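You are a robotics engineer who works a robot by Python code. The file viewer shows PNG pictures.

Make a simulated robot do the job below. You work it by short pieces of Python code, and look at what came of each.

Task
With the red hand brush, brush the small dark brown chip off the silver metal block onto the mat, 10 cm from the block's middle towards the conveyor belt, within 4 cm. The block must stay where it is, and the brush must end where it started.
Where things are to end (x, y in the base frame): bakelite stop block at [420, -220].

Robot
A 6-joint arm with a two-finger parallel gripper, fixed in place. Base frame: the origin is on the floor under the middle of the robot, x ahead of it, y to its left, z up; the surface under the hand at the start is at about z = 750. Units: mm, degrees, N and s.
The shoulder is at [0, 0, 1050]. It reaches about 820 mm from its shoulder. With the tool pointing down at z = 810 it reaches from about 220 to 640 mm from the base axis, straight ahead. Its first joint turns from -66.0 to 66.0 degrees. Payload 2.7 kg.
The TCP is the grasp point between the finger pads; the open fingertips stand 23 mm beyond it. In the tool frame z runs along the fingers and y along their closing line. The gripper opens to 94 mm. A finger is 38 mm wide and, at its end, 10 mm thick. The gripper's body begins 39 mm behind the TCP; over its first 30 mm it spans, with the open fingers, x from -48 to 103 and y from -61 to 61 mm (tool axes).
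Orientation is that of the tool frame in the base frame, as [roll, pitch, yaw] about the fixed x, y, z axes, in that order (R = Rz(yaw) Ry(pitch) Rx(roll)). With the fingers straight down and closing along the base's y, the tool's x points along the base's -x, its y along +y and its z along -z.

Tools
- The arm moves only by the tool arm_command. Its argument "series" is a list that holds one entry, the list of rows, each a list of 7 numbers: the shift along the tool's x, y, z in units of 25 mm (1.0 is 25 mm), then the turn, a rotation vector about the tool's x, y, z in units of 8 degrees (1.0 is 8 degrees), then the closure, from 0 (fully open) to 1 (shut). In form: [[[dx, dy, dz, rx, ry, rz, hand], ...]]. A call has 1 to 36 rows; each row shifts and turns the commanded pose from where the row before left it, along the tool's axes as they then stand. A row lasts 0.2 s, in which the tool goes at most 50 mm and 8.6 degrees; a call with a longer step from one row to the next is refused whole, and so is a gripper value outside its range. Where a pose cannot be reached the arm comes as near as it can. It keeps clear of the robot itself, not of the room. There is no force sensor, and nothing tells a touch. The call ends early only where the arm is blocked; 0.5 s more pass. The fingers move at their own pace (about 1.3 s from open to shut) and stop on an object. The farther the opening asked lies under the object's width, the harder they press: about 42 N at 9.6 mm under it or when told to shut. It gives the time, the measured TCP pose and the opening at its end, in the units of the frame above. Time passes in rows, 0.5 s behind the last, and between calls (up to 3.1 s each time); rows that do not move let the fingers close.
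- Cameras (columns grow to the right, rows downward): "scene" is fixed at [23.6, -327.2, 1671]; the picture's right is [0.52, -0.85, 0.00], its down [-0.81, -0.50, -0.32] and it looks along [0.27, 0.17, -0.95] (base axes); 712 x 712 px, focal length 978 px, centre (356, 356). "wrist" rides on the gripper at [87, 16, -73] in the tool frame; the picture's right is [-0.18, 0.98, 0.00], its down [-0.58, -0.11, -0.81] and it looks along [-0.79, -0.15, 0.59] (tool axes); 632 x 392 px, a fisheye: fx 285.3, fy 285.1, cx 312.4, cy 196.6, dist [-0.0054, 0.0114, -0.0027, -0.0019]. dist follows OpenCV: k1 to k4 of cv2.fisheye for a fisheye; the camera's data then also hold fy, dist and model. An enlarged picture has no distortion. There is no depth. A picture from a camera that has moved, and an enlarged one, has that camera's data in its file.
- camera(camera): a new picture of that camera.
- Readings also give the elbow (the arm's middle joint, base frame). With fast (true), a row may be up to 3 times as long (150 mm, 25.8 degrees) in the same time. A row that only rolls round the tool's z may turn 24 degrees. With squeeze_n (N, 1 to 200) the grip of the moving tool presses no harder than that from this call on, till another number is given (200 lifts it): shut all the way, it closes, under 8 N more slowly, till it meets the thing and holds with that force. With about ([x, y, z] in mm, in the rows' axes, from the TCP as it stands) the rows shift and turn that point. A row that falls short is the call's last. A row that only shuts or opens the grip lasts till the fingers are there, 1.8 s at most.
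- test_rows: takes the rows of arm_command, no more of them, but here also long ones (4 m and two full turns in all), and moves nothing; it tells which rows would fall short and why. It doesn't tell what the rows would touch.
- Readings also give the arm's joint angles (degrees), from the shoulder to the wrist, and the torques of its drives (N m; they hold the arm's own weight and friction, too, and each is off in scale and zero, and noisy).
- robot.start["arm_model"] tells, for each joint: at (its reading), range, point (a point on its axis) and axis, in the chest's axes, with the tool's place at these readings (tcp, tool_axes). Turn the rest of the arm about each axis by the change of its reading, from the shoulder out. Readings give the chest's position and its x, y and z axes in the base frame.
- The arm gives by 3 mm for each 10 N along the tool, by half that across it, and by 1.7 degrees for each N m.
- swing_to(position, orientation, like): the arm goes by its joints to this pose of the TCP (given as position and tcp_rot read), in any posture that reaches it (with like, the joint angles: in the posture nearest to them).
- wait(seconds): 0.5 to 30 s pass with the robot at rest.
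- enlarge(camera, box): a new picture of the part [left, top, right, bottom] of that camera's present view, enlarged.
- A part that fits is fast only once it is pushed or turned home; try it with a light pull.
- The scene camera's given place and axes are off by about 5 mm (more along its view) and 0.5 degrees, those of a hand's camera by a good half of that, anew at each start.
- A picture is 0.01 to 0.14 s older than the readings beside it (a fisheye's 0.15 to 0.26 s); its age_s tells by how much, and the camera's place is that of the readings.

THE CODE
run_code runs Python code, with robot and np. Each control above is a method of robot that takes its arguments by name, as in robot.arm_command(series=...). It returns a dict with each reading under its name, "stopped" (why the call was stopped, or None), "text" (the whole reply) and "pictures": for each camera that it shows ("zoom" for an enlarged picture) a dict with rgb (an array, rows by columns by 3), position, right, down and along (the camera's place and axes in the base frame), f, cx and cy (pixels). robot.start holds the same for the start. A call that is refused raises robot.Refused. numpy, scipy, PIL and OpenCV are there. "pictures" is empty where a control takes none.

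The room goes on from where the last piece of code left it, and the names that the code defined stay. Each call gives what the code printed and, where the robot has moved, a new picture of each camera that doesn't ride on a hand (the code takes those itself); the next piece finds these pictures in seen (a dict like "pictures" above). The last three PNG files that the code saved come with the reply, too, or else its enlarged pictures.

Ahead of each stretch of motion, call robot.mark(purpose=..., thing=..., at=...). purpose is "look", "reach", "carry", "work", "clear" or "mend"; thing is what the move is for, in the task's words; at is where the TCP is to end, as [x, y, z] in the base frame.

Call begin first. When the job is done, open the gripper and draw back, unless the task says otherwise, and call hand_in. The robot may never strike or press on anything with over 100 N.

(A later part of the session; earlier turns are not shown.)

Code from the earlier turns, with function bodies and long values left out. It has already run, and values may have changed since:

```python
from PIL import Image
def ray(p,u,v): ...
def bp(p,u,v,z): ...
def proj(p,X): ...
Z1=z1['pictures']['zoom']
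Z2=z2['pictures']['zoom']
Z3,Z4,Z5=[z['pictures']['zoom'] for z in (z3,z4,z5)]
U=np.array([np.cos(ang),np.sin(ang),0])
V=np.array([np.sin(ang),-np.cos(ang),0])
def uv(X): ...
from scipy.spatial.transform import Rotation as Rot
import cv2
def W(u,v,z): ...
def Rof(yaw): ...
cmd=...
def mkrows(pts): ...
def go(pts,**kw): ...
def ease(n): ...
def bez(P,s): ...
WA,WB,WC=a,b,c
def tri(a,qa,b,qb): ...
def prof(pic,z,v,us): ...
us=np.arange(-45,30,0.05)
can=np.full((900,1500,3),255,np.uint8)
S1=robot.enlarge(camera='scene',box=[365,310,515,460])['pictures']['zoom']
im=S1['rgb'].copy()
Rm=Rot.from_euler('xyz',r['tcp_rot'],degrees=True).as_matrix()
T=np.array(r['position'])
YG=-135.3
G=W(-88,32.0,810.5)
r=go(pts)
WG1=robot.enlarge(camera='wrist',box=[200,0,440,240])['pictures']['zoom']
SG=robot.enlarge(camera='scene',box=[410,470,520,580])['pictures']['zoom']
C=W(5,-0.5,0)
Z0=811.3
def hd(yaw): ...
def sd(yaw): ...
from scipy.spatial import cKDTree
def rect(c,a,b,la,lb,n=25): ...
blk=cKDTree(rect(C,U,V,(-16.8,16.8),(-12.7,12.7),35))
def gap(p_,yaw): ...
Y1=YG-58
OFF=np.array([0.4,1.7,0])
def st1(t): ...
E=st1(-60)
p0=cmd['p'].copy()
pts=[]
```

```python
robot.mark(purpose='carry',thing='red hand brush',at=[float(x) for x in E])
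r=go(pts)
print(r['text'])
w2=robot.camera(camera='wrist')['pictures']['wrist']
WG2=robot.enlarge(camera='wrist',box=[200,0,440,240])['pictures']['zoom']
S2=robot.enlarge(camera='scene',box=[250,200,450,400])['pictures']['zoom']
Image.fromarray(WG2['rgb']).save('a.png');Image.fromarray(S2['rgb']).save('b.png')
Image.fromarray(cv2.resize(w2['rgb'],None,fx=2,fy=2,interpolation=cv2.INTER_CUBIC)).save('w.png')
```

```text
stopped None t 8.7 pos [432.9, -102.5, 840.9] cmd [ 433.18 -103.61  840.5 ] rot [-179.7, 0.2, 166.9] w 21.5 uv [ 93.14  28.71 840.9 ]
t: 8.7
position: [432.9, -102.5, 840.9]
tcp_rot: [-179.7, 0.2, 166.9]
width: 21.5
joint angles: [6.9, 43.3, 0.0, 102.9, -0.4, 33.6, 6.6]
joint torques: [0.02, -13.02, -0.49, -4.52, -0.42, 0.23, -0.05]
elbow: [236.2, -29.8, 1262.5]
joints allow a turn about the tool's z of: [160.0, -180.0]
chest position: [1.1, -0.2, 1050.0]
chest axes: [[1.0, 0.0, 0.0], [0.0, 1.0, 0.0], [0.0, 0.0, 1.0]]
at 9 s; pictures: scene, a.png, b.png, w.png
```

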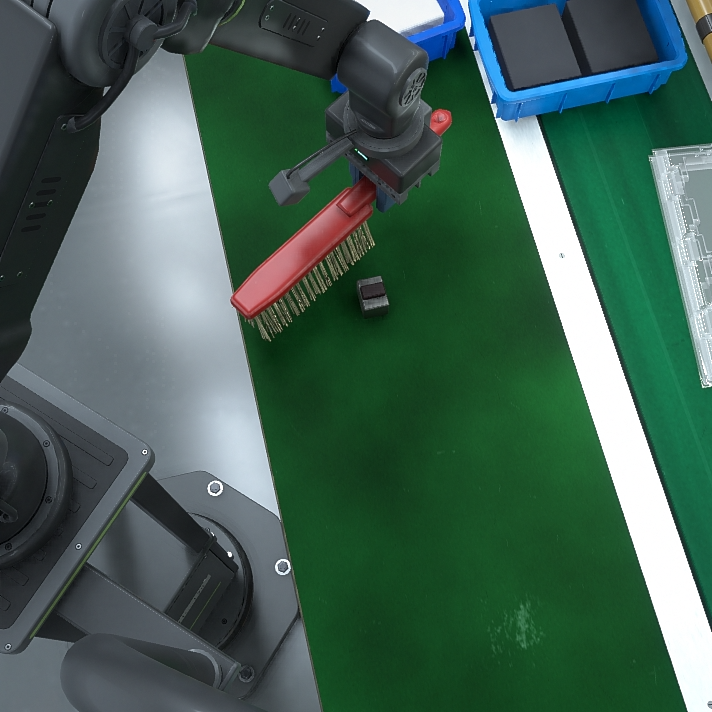

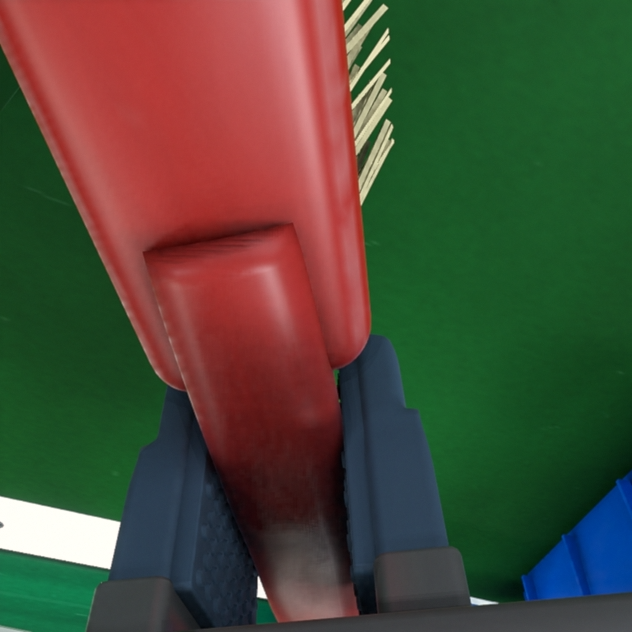

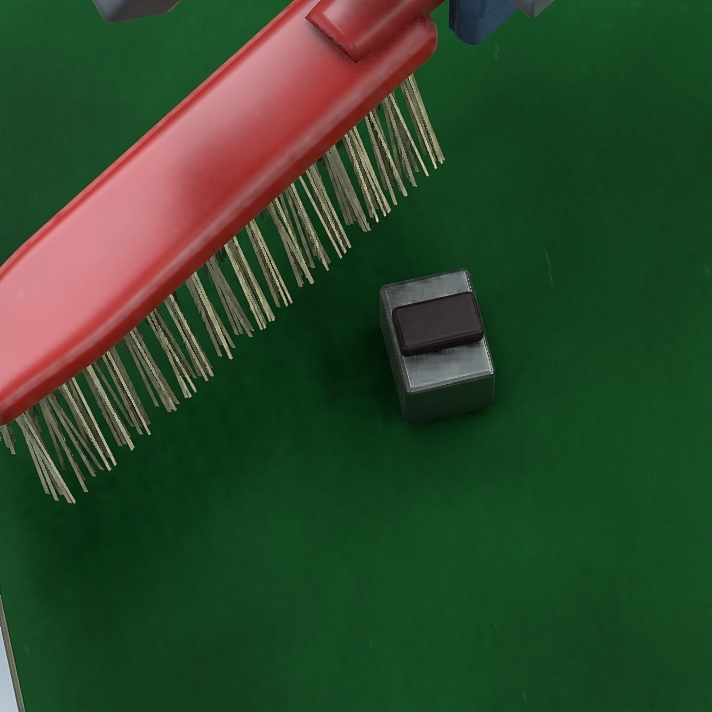

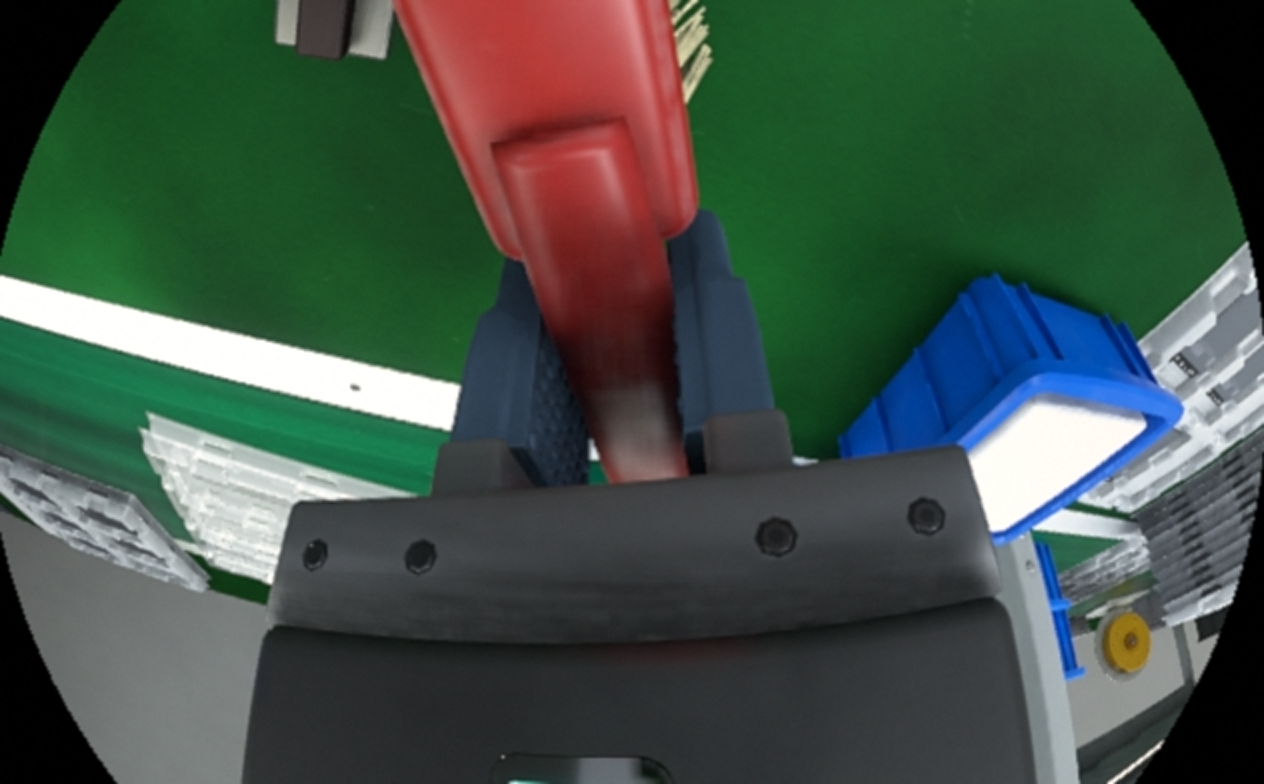

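```python
SOFF=U*4.7-V*0.5   # scene camera correction
for q in [(443,162),(369,231),(312,285),(231,358),(150,434),(74,502)]:
    X=bp(S2,*q,779.5)+SOFF; print('tip t,s',round((X-C)@sd(Y1),1),round((X-np.array(r['position']))@hd(Y1),1))
E1=st1(24)
robot.mark(purpose='work',thing='small dark brown chip',at=[float(x) for x in E1])
r=go([(st1(t),Y1,1.0) for t in (-50,-16,19,24)])
S3=robot.enlarge(camera='scene',box=[320,250,460,390])['pictures']['zoom']
Image.fromarray(S3['rgb']).save('b.png')
w3=robot.camera(camera='wrist')['pictures']['wrist']
Image.fromarray(cv2.resize(w3['rgb'],None,fx=2,fy=2,interpolation=cv2.INTER_CUBIC)).save('w.png')
```

```text
tip t,s -33.2 35.5
tip t,s -33.0 65.2
tip t,s -32.6 87.9
tip t,s -32.9 119.0
tip t,s -32.6 150.3
tip t,s -32.9 178.5
stopped None t 9.9 pos [413.3, -186.4, 842.6] cmd [ 413.85 -185.36  840.5 ] rot [-180.0, -0.1, 166.4] w 21.5 uv [ 20.2   74.56 842.6 ]
at 10 s; pictures: scene, b.png, w.png
```

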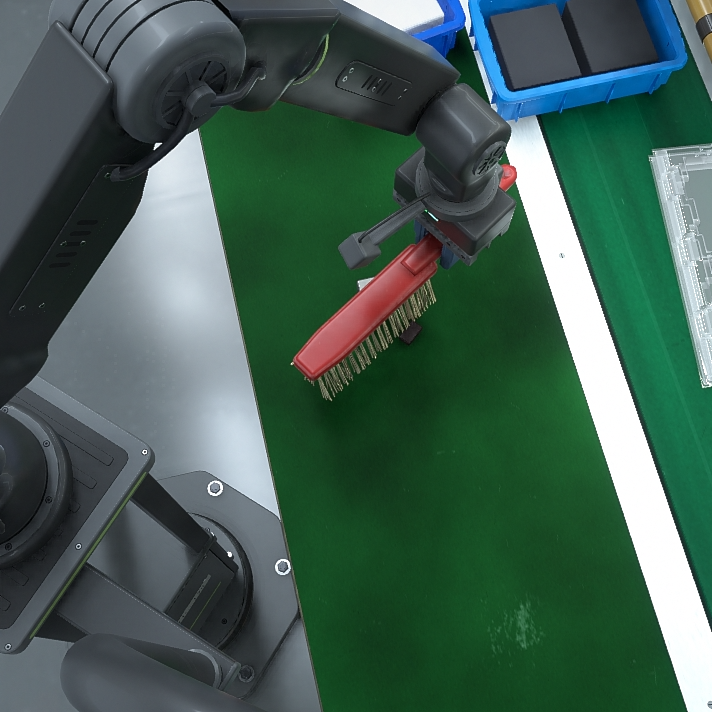

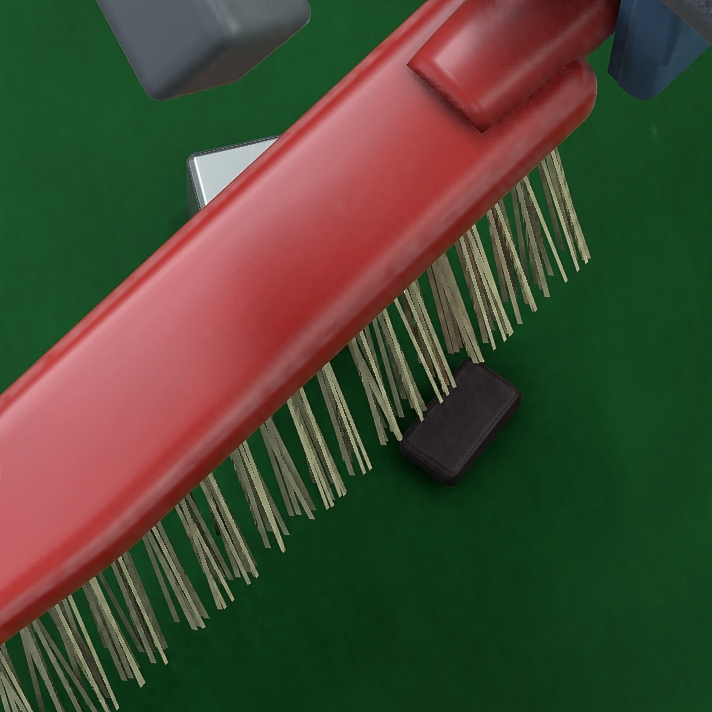

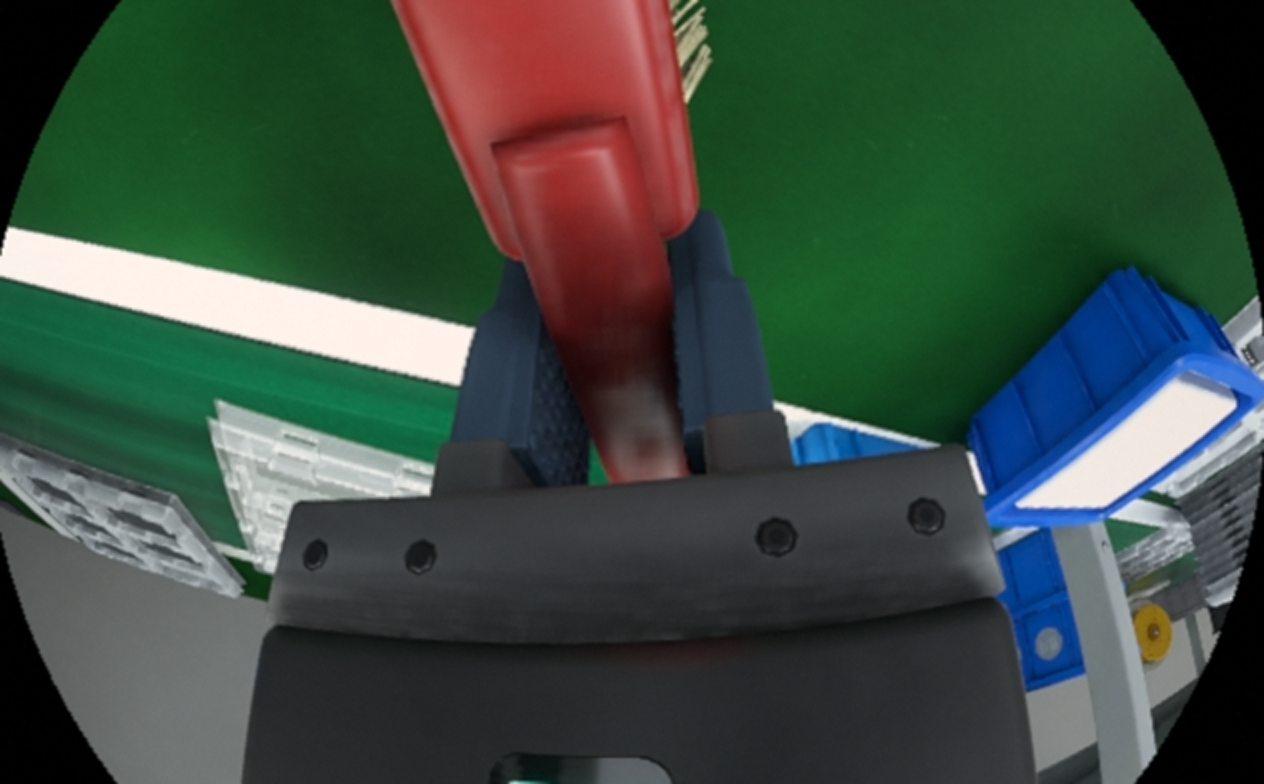

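```python
print('block corner now',uv(bp(S3,187,156,775)),'before',uv(bp(Z1,171,203,775)))
cs=[bp(S3,*q,756)+SOFF for q in [(477,356),(524,396),(451,483),(400,443)]]
K=np.mean(cs,0);K[2]=0
print('chip',K,uv(K),[uv(c_) for c_ in cs])
TG=np.array([420.,-219.,0]); print('target',uv(TG),'100mm from block',C+V*100)
d=TG-K; print('dist',np.linalg.norm(d),'angle from v',np.degrees(np.arctan2(d@U,d@V)))
for dy in (15,20,25,29):
    y=YG+dy
    bc=[C+U*a*16.8+V*b*12.7 for a in (-1,1) for b in (-1,1)]
    print(dy,'block lateral',max((b-K)@hd(y) for b in bc),'chip lateral',[round((c_-K)@hd(y),1) for c_ in cs],'along',[round((c_-K)@sd(y),1) for c_ in cs],'miss',d@hd(y))
```

```text
block corner now [ 16.22 -12.5  775.  ] before [ 16.26 -12.64 775.  ]
chip [ 339.92 -194.74    0.  ] [-37.83  28.87   0.  ] [array([-25.59,  34.76, 756.  ]), array([-35.8 ,  41.69, 756.  ]), array([-50.11,  23.36, 756.  ]), array([-39.82,  15.66, 756.  ])]
target [  2.03 102.44   0.  ] 100mm from block [ 420.04 -214.82    0.  ]
dist 83.67306247284598 angle from v 28.44655384640018
15 block lateral -29.456294055131977 chip lateral [np.float64(-10.3), np.float64(1.4), np.float64(10.4), np.float64(-1.5)] along [np.float64(8.9), np.float64(12.9), np.float64(-8.5), np.float64(-13.3)] miss -19.457185404473332
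20 block lateral -30.160441892639323 chip lateral [np.float64(-9.5), np.float64(2.5), np.float64(9.7), np.float64(-2.6)] along [np.float64(9.7), np.float64(12.7), np.float64(-9.4), np.float64(-13.1)] miss -12.290466864188318
25 block lateral -30.63505055597095 chip lateral [np.float64(-8.6), np.float64(3.6), np.float64(8.8), np.float64(-3.8)] along [np.float64(10.5), np.float64(12.5), np.float64(-10.2), np.float64(-12.8)] miss -5.030210449880076
29 block lateral -30.846982510293266 chip lateral [np.float64(-7.9), np.float64(4.4), np.float64(8.1), np.float64(-4.7)] along [np.float64(11.1), np.float64(12.2), np.float64(-10.8), np.float64(-12.5)] miss 0.8082238315835865
at 10 s; pictures: none, as the robot has not moved
```

```python
Y2=YG+28
def st2(t,h=1.5): return K-hd(Y2)*54+sd(Y2)*t+np.array([0,0,Z0+h])
E2=st2(-50)
chipT=cKDTree(rect(K,hd(Y2),sd(Y2),(-9,9),(-13,13),20))
def gapc(p_,yaw): return chipT.query(rect(np.array([p_[0],p_[1],0]),hd(yaw),sd(yaw),(35,183),(-27.5,27.5),70))[0].min()
p0=cmd['p'].copy(); n=16; pts=[]
def trap(x,a=0.15):
    x=np.clip(x,0,1); vm=1/(1-a)
    return vm*x*x/(2*a) if x<a else (1-vm*(1-x)**2/(2*a) if x>1-a else vm*(x-a/2))
lifts=[36,42,45,46,46,46,46,46,45,43,39,32,22,11,4,1.5]
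for i in range(1,n+1):
    k=trap(i/13); kk=trap((i-0.5)/12)
    q=p0+(E2-p0)*kk; q[2]=Z0+lifts[i-1]
    pts.append((q,Y1+(Y2-Y1)*k,1.0))
for q,y,g in pts: print(uv(q),round(y,1),'lift',round(q[2]-Z0,1),'gap',round(gap(q,y),1),'chip',round(gapc(q,y),1))
print(robot.test_rows(series=[mkrows(pts)[0]])['text'])
print([round(gap(st2(t),Y2),1) for t in range(-50,50,10)])
```

```text
[ 21.08  73.42 847.3 ] -191.3 lift 36.0 gap 0.0 chip 0.0
[ 19.18  67.17 853.3 ] -185.3 lift 42.0 gap 0.0 chip 0.0
[ 15.84  56.19 856.3 ] -177.5 lift 45.0 gap 0.0 chip 0.1
[ 12.41  44.93 857.3 ] -169.8 lift 46.0 gap 0.0 chip 0.0
[  8.99  33.68 857.3 ] -162.0 lift 46.0 gap 0.1 chip 0.2
[  5.56  22.42 857.3 ] -154.2 lift 46.0 gap 8.1 chip 0.1
[  2.14  11.16 857.3 ] -146.4 lift 46.0 gap 17.6 chip 0.0
[ -1.29  -0.1  857.3 ] -138.6 lift 46.0 gap 24.7 chip 0.0
[ -4.72 -11.36 856.3 ] -130.8 lift 45.0 gap 27.1 chip 0.1
[ -8.14 -22.62 854.3 ] -123.1 lift 43.0 gap 25.7 chip 1.6
[-11.48 -33.59 850.3 ] -115.3 lift 39.0 gap 24.1 chip 8.0
[-13.39 -39.85 843.3 ] -109.3 lift 32.0 gap 21.9 chip 10.2
[-13.62 -40.63 833.3 ] -107.3 lift 22.0 gap 20.7 chip 9.5
[-13.62 -40.63 822.3 ] -107.3 lift 11.0 gap 20.7 chip 9.5
[-13.62 -40.63 815.3 ] -107.3 lift 4.0 gap 20.7 chip 9.5
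[-13.62 -40.63 812.8 ] -107.3 lift 1.5 gap 20.7 chip 9.5
every row is in reach
[np.float64(20.7), np.float64(16.0), np.float64(12.8), np.float64(12.8), np.float64(12.8), np.float64(12.8), np.float64(12.8), np.float64(12.8), np.float64(13.7), np.float64(19.7)]
at 10 s; pictures: scene
```

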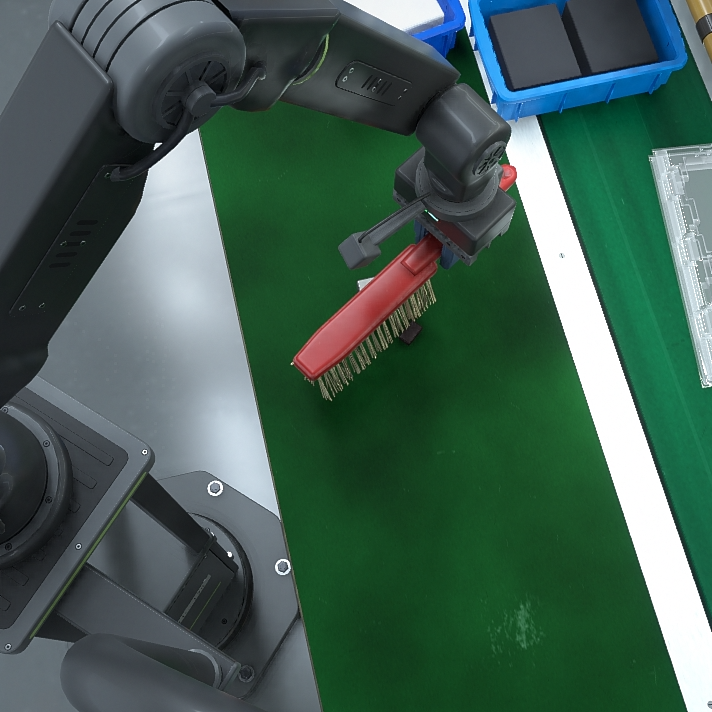

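```python
robot.mark(purpose='work',thing='small dark brown chip',at=[float(x) for x in E2])
r=go(pts)
print(r['text'])
S4=robot.enlarge(camera='scene',box=[320,250,490,420])['pictures']['zoom']
Image.fromarray(S4['rgb']).save('b.png')
W4=robot.enlarge(camera='wrist',box=[130,0,400,220])['pictures']['zoom']
Image.fromarray(W4['rgb']).save('w.png')
```

```text
stopped None t 13.5 pos [308.1, -127.0, 813.9] cmd [ 308.24 -128.32  812.8 ] rot [-179.9, 0.0, -107.4] w 21.5 uv [-12.8  -41.66 813.9 ]
t: 13.5
position: [308.1, -127.0, 813.9]
tcp_rot: [-179.9, 0.0, -107.4]
width: 21.5
joint angles: [14.0, 37.6, 0.0, 127.0, 0.0, 15.4, -86.5]
joint torques: [0.53, -11.19, -0.18, -2.65, -0.3, -0.05, -0.06]
elbow: [208.8, -54.6, 1284.8]
joints allow a turn about the tool's z of: [260.0, -80.0]
chest position: [1.1, -0.2, 1050.0]
chest axes: [[1.0, 0.0, 0.0], [0.0, 1.0, 0.0], [0.0, 0.0, 1.0]]
at 13 s; pictures: scene, b.png, w.png
```

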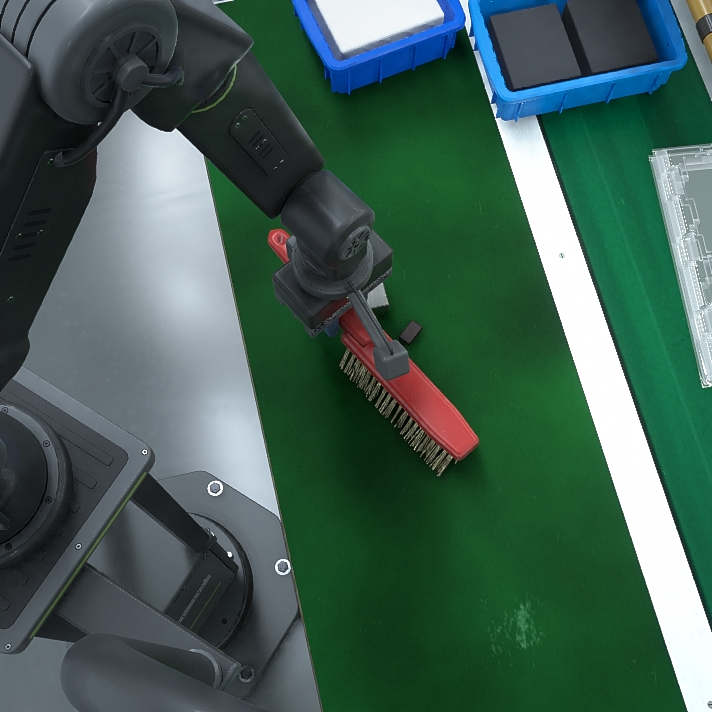

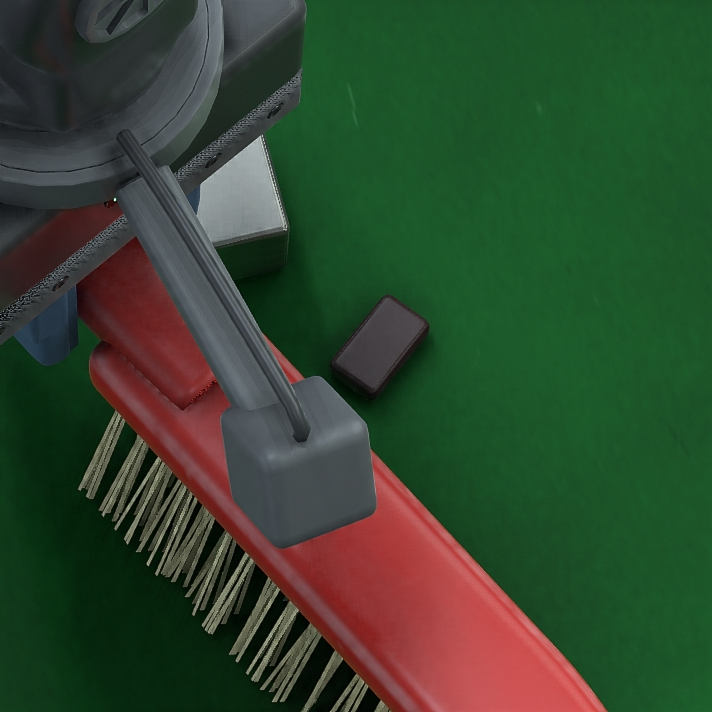

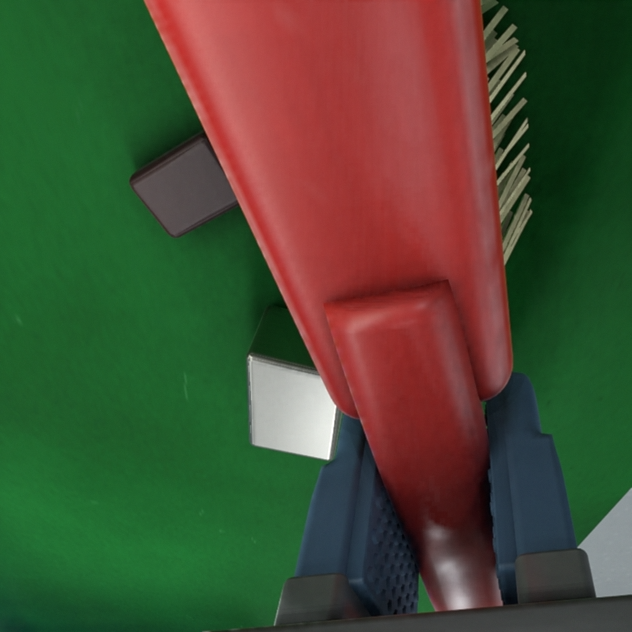

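```python
T=np.array(r['position'])
X=bp(W4,248,354,775.5); sb=(X-T)@hd(Y2)
print('block corner s',sb,uv(X),'tri',tri(W4,(248,354),WA,(203,314)),'chip s',[(bp(W4,*q,756)-T)@hd(Y2) for q in [(130,181),(175,239)]],'bristle end',(bp(W4,532,211,752.5)-T)@hd(Y2))
assert sb<28
E3=st2(46,1.2)
robot.mark(purpose='work',thing='small dark brown chip',at=[float(x) for x in E3])
r=go([(st2(-50+96*trap(i/9,0.25),1.2),Y2,1.0) for i in range(1,10)])
S5=robot.enlarge(camera='scene',box=[350,230,530,410])['pictures']['zoom']
Image.fromarray(S5['rgb']).save('b.png')
W5=robot.enlarge(camera='wrist',box=[130,0,520,260])['pictures']['zoom']
Image.fromarray(W5['rgb']).save('w.png')
```

```text
block corner s 24.129411229297975 [-12.22  10.82 775.5 ] tri [ -9.98  11.76 773.09   0.86] chip s [np.float64(58.89126418492111), np.float64(46.052424364174406)] bristle end 34.50273298630158
stopped None t 15.5 pos [399.4, -156.0, 813.5] cmd [ 399.9  -156.86  812.5 ] rot [-179.8, 0.0, -107.5] w 21.5 uv [ 31.7   43.17 813.5 ]
at 16 s; pictures: scene, b.png, w.png
```

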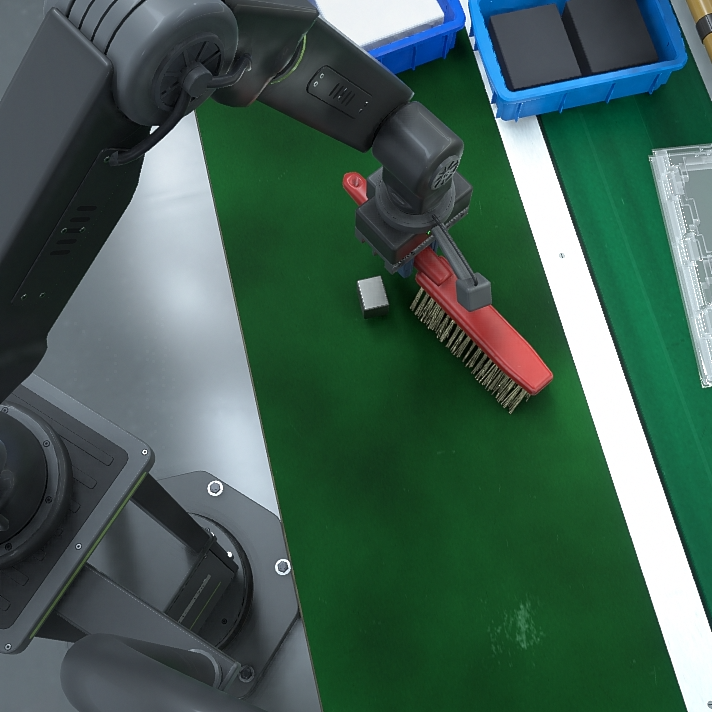

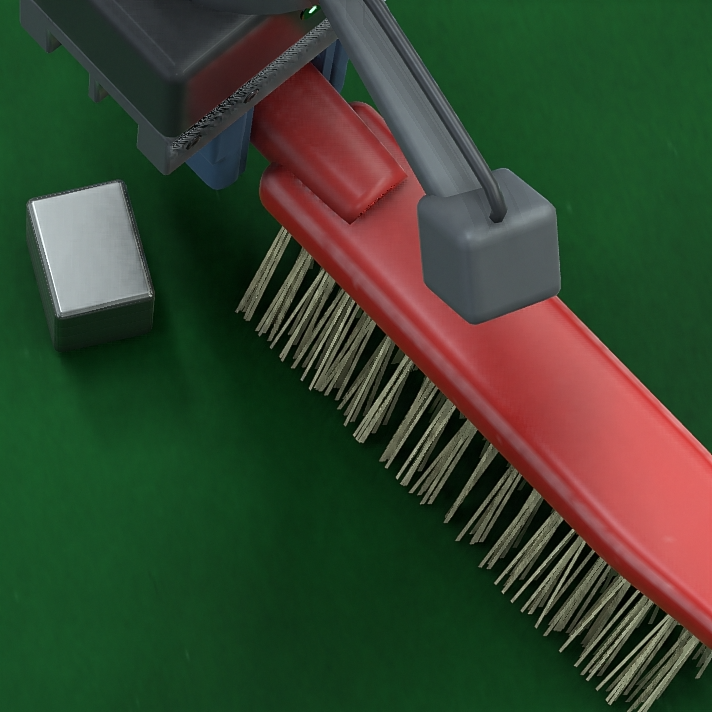

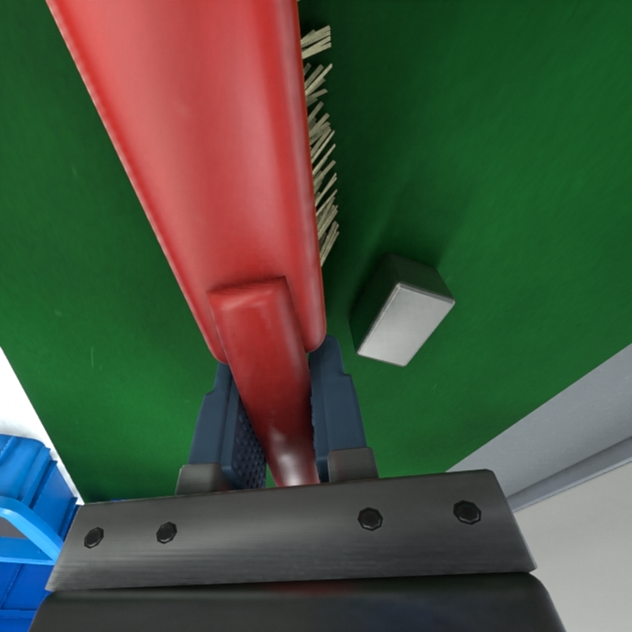

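```python
p0=cmd['p'].copy(); GP=G+np.array([0,0,-0.2])
pts=[]
for s in ease(11):
    q=bez([p0,p0-sd(Y2)*22+[0,0,22],(p0+GP)/2+[0,0,40],GP+[0,0,42],GP],s)
    pts.append((q,Y2+(YG-Y2)*np.clip((s-0.05)/0.85,0,1),1.0))
for q,y,g in pts: print(uv(q),round(y,1),'lift',round(q[2]-Z0,1),'gap',round(gap(q,y),1))
assert min(gap(q,y) for q,y,g in pts)>10
robot.mark(purpose='carry',thing='red hand brush',at=[float(x) for x in GP])
r=go(pts)
S6=robot.enlarge(camera='scene',box=[350,220,530,400])['pictures']['zoom']
S7=robot.enlarge(camera='scene',box=[410,470,520,580])['pictures']['zoom']
Image.fromarray(S6['rgb']).save('a.png');Image.fromarray(S7['rgb']).save('b.png')
w6=robot.camera(camera='wrist')['pictures']['wrist']
Image.fromarray(cv2.resize(w6['rgb'],None,fx=2,fy=2,interpolation=cv2.INTER_CUBIC)).save('w.png')
```

```text
[ 30.51  42.64 814.27] -107.3 lift 3.0 gap 23.2
[ 26.75  39.1  819.27] -108.3 lift 8.0 gap 19.7
[ 17.96  35.58 826.54] -111.3 lift 15.2 gap 19.2
[  2.52  33.58 834.4 ] -115.3 lift 23.1 gap 29.9
[-18.91  33.15 840.63] -119.8 lift 29.3 gap 48.5
[-42.8   33.28 842.95] -124.5 lift 31.7 gap 70.4
[-64.08  33.13 839.98] -129.0 lift 28.7 gap 90.3
[-78.73  32.63 832.17] -132.9 lift 20.9 gap 103.7
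[-85.88  32.18 822.07] -135.3 lift 10.8 gap 110.1
[-87.86  32.01 813.6 ] -135.3 lift 2.3 gap 112.1
[-88.   32.  810.3] -135.3 lift -1.0 gap 112.2
stopped None t 18.1 pos [306.4, -231.9, 812.2] cmd [ 306.46 -232.26  810.3 ] rot [-179.8, -0.1, -135.2] w 21.5 uv [-87.79  31.7  812.2 ]
at 18 s; pictures: scene, a.png, b.png, w.png
```

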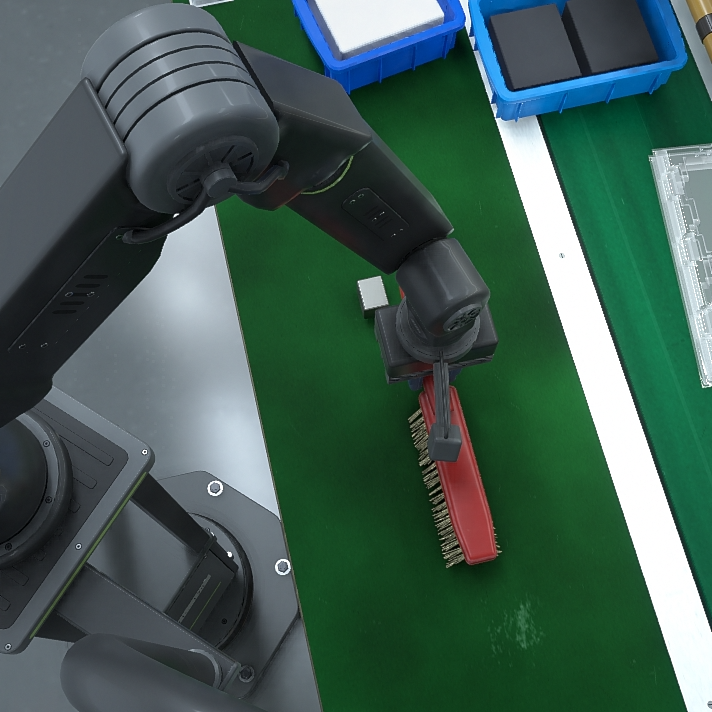

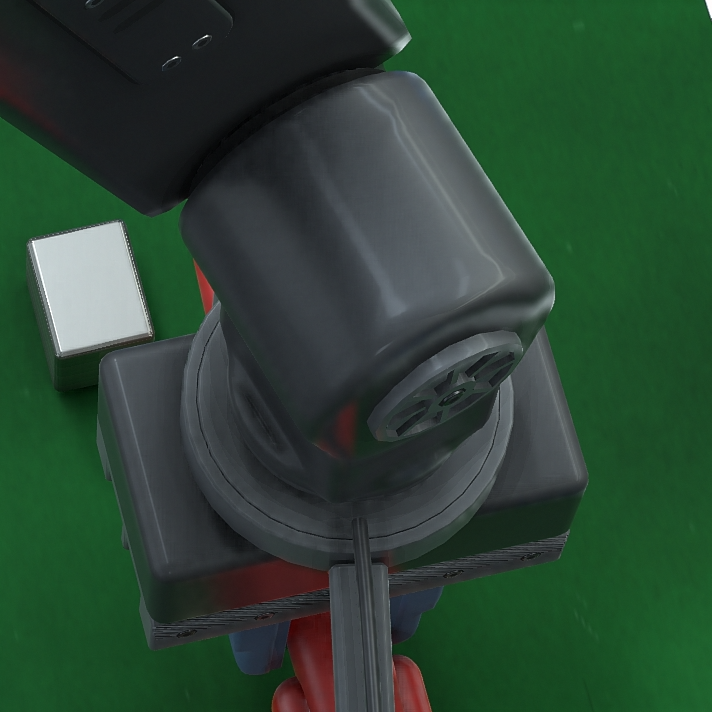

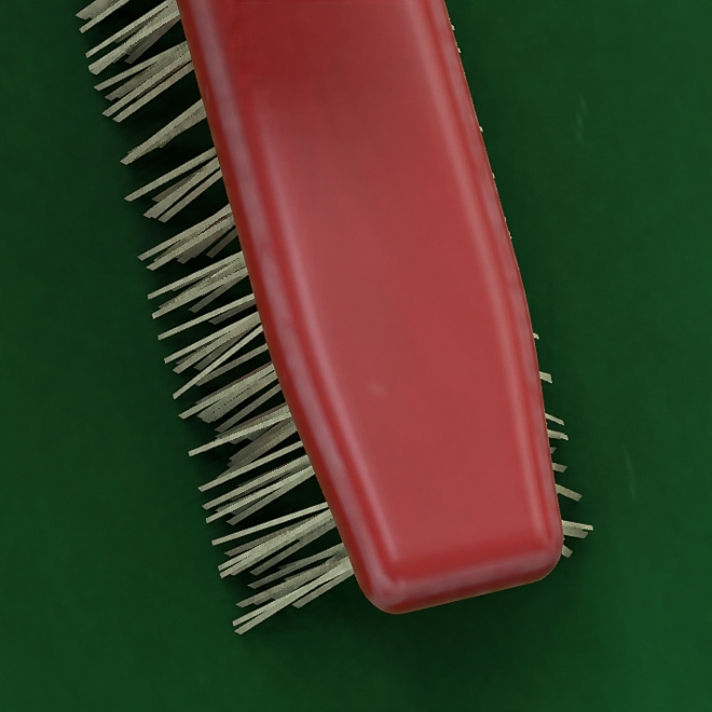

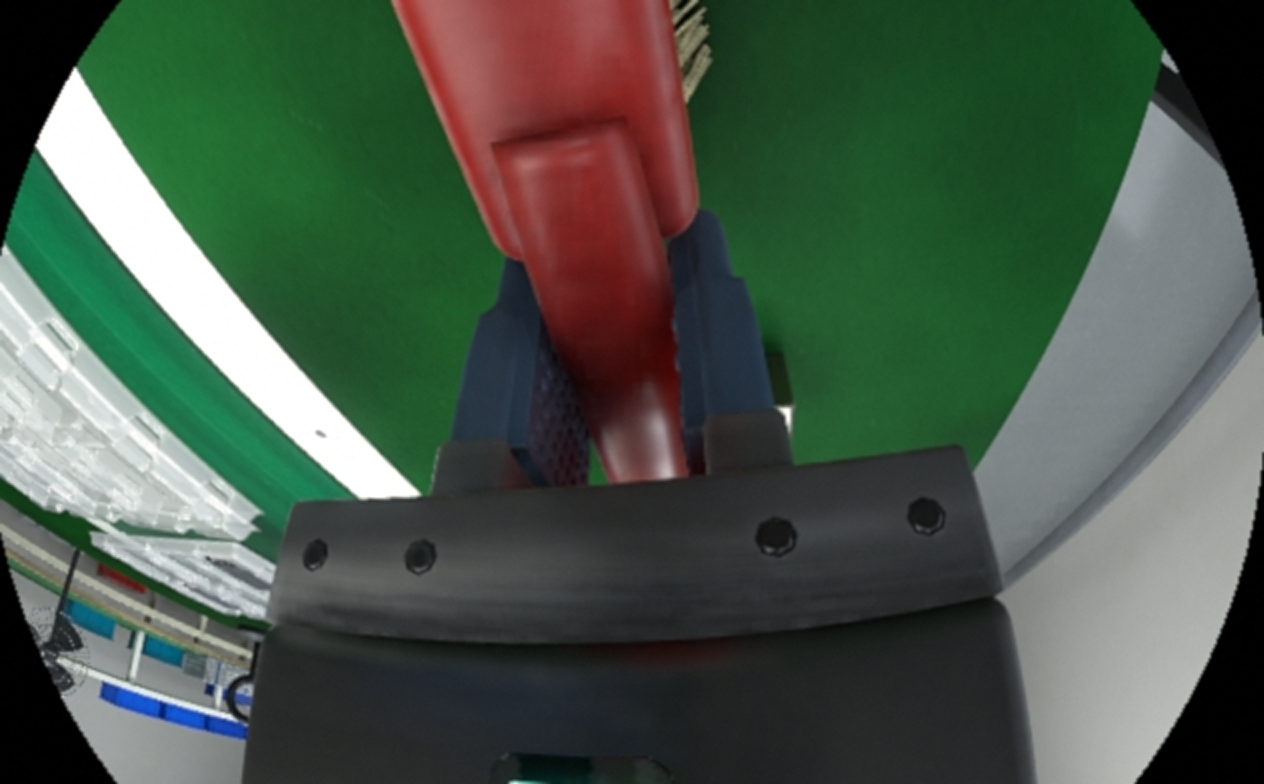

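```python
p0=cmd['p'].copy(); F=W(-88,-25,935)
robot.mark(purpose='clear',thing='red hand brush',at=[float(x) for x in F])
pts=[(p0,YG,0.45)]+[(bez([p0,p0+[0,0,70],p0+[0,0,105],F],s),YG,0.45*max(0,1-3*s)) for s in ease(8)]
r=go(pts)
S8=robot.enlarge(camera='scene',box=[345,215,515,385])['pictures']['zoom']
S9=robot.enlarge(camera='scene',box=[300,250,630,580])['pictures']['zoom']
Image.fromarray(S8['rgb']).save('a.png');Image.fromarray(S9['rgb']).save('b.png')
w8=robot.camera(camera='wrist')['pictures']['wrist']
Image.fromarray(cv2.resize(w8['rgb'],None,fx=2,fy=2,interpolation=cv2.INTER_CUBIC)).save('w.png')
```

```text
stopped None t 21.0 pos [265.3, -190.8, 936.5] cmd [ 266.37 -191.74  935.  ] rot [-180.0, 0.0, -135.2] w 94.2 uv [-88.1  -26.42 936.5 ]
at 21 s; pictures: scene, a.png, b.png, w.png
```

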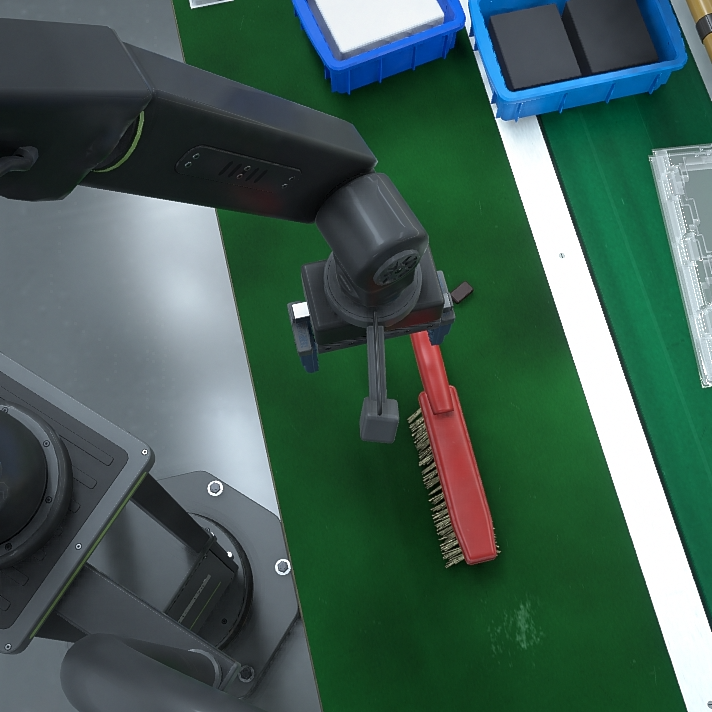

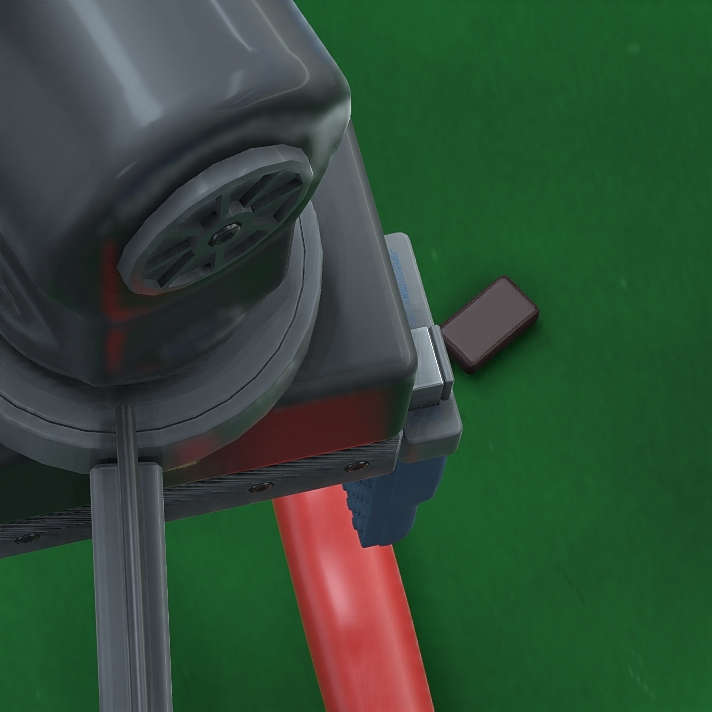

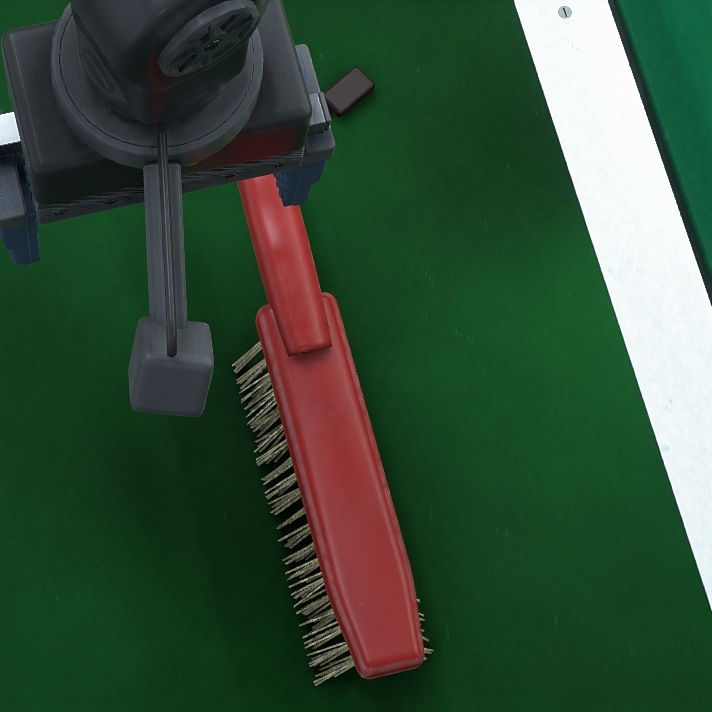

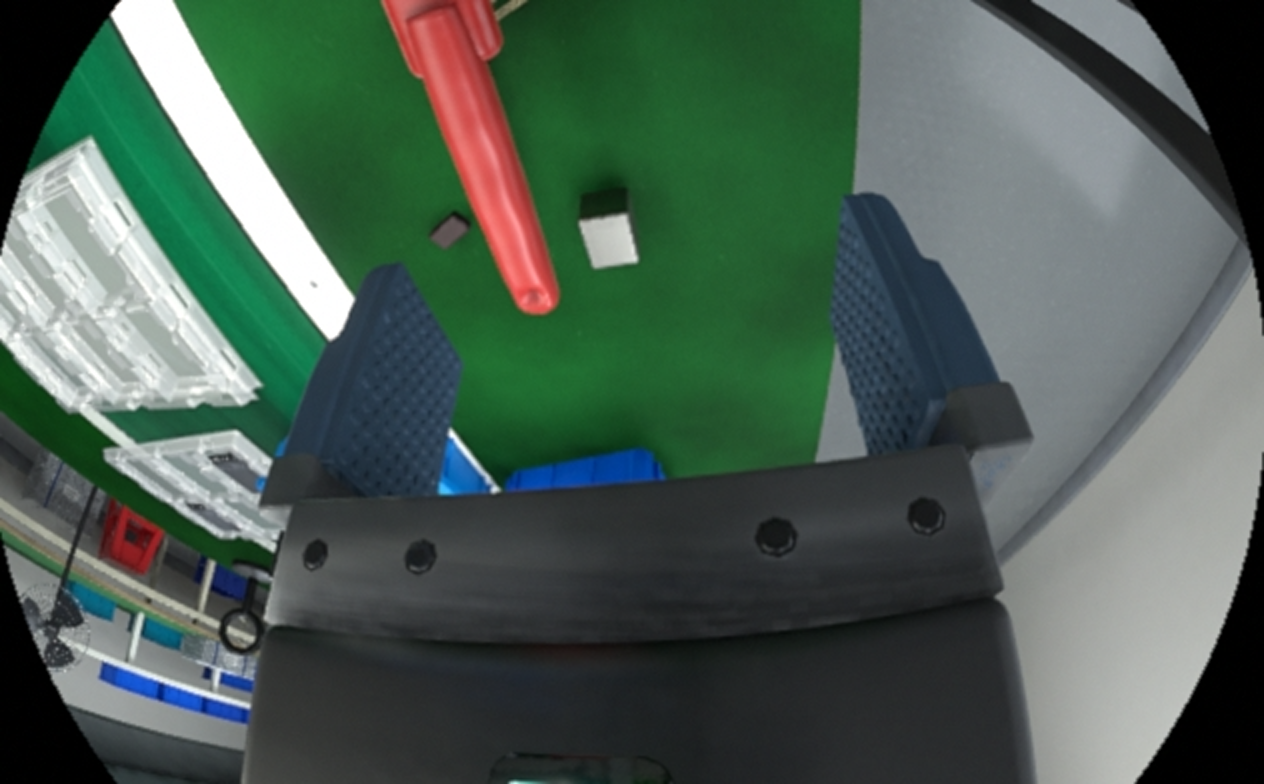

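```python
cs=[bp(S8,*q,756)+SOFF for q in [(503,274),(541,312),(470,371),(437,330)]]
K2=np.mean(cs,0);K2[2]=0
print('chip',K2,uv(K2),'to [420,-220]',np.linalg.norm(K2[:2]-[420,-220]),'from block',np.linalg.norm(K2-C))
def fish(w,u,v,z):
    Km=np.array([[w['f'],0,w['cx']],[0,w['fy'],w['cy']],[0,0,1.]])
    x,y=cv2.fisheye.undistortPoints(np.array([[[u,v]]],float),Km,np.array(w['dist']))[0,0]
    d=w['along']+w['right']*x+w['down']*y
    return w['position']+d*(z-w['position'][2])/d[2]
print('wrist chip',fish(w8,449/2,231/2,755),'block',uv(fish(w8,608/2,240/2,776)))
print('block corner',uv(bp(S6,26,241,775)),'start',uv(bp(Z1,171,203,775)))
print('brush neck shift',bp(S9,309,351,815)-bp(Z2,307,352,815))
```

```text
chip [ 404.24 -215.82    0.  ] [-6.94 89.1   0.  ] to [420,-220] 16.30178979666762 from block 90.3887882781891
wrist chip [ 405.11 -215.74  755.  ] block [  4.08  -1.01 776.  ]
block corner [ 16.   -12.74 775.  ] start [ 16.26 -12.64 775.  ]
brush neck shift [ 0.82 -0.5   0.  ]
at 21 s; pictures: none, as the robot has not moved
```

Request:
hand_in()

```text
Handed in.
```

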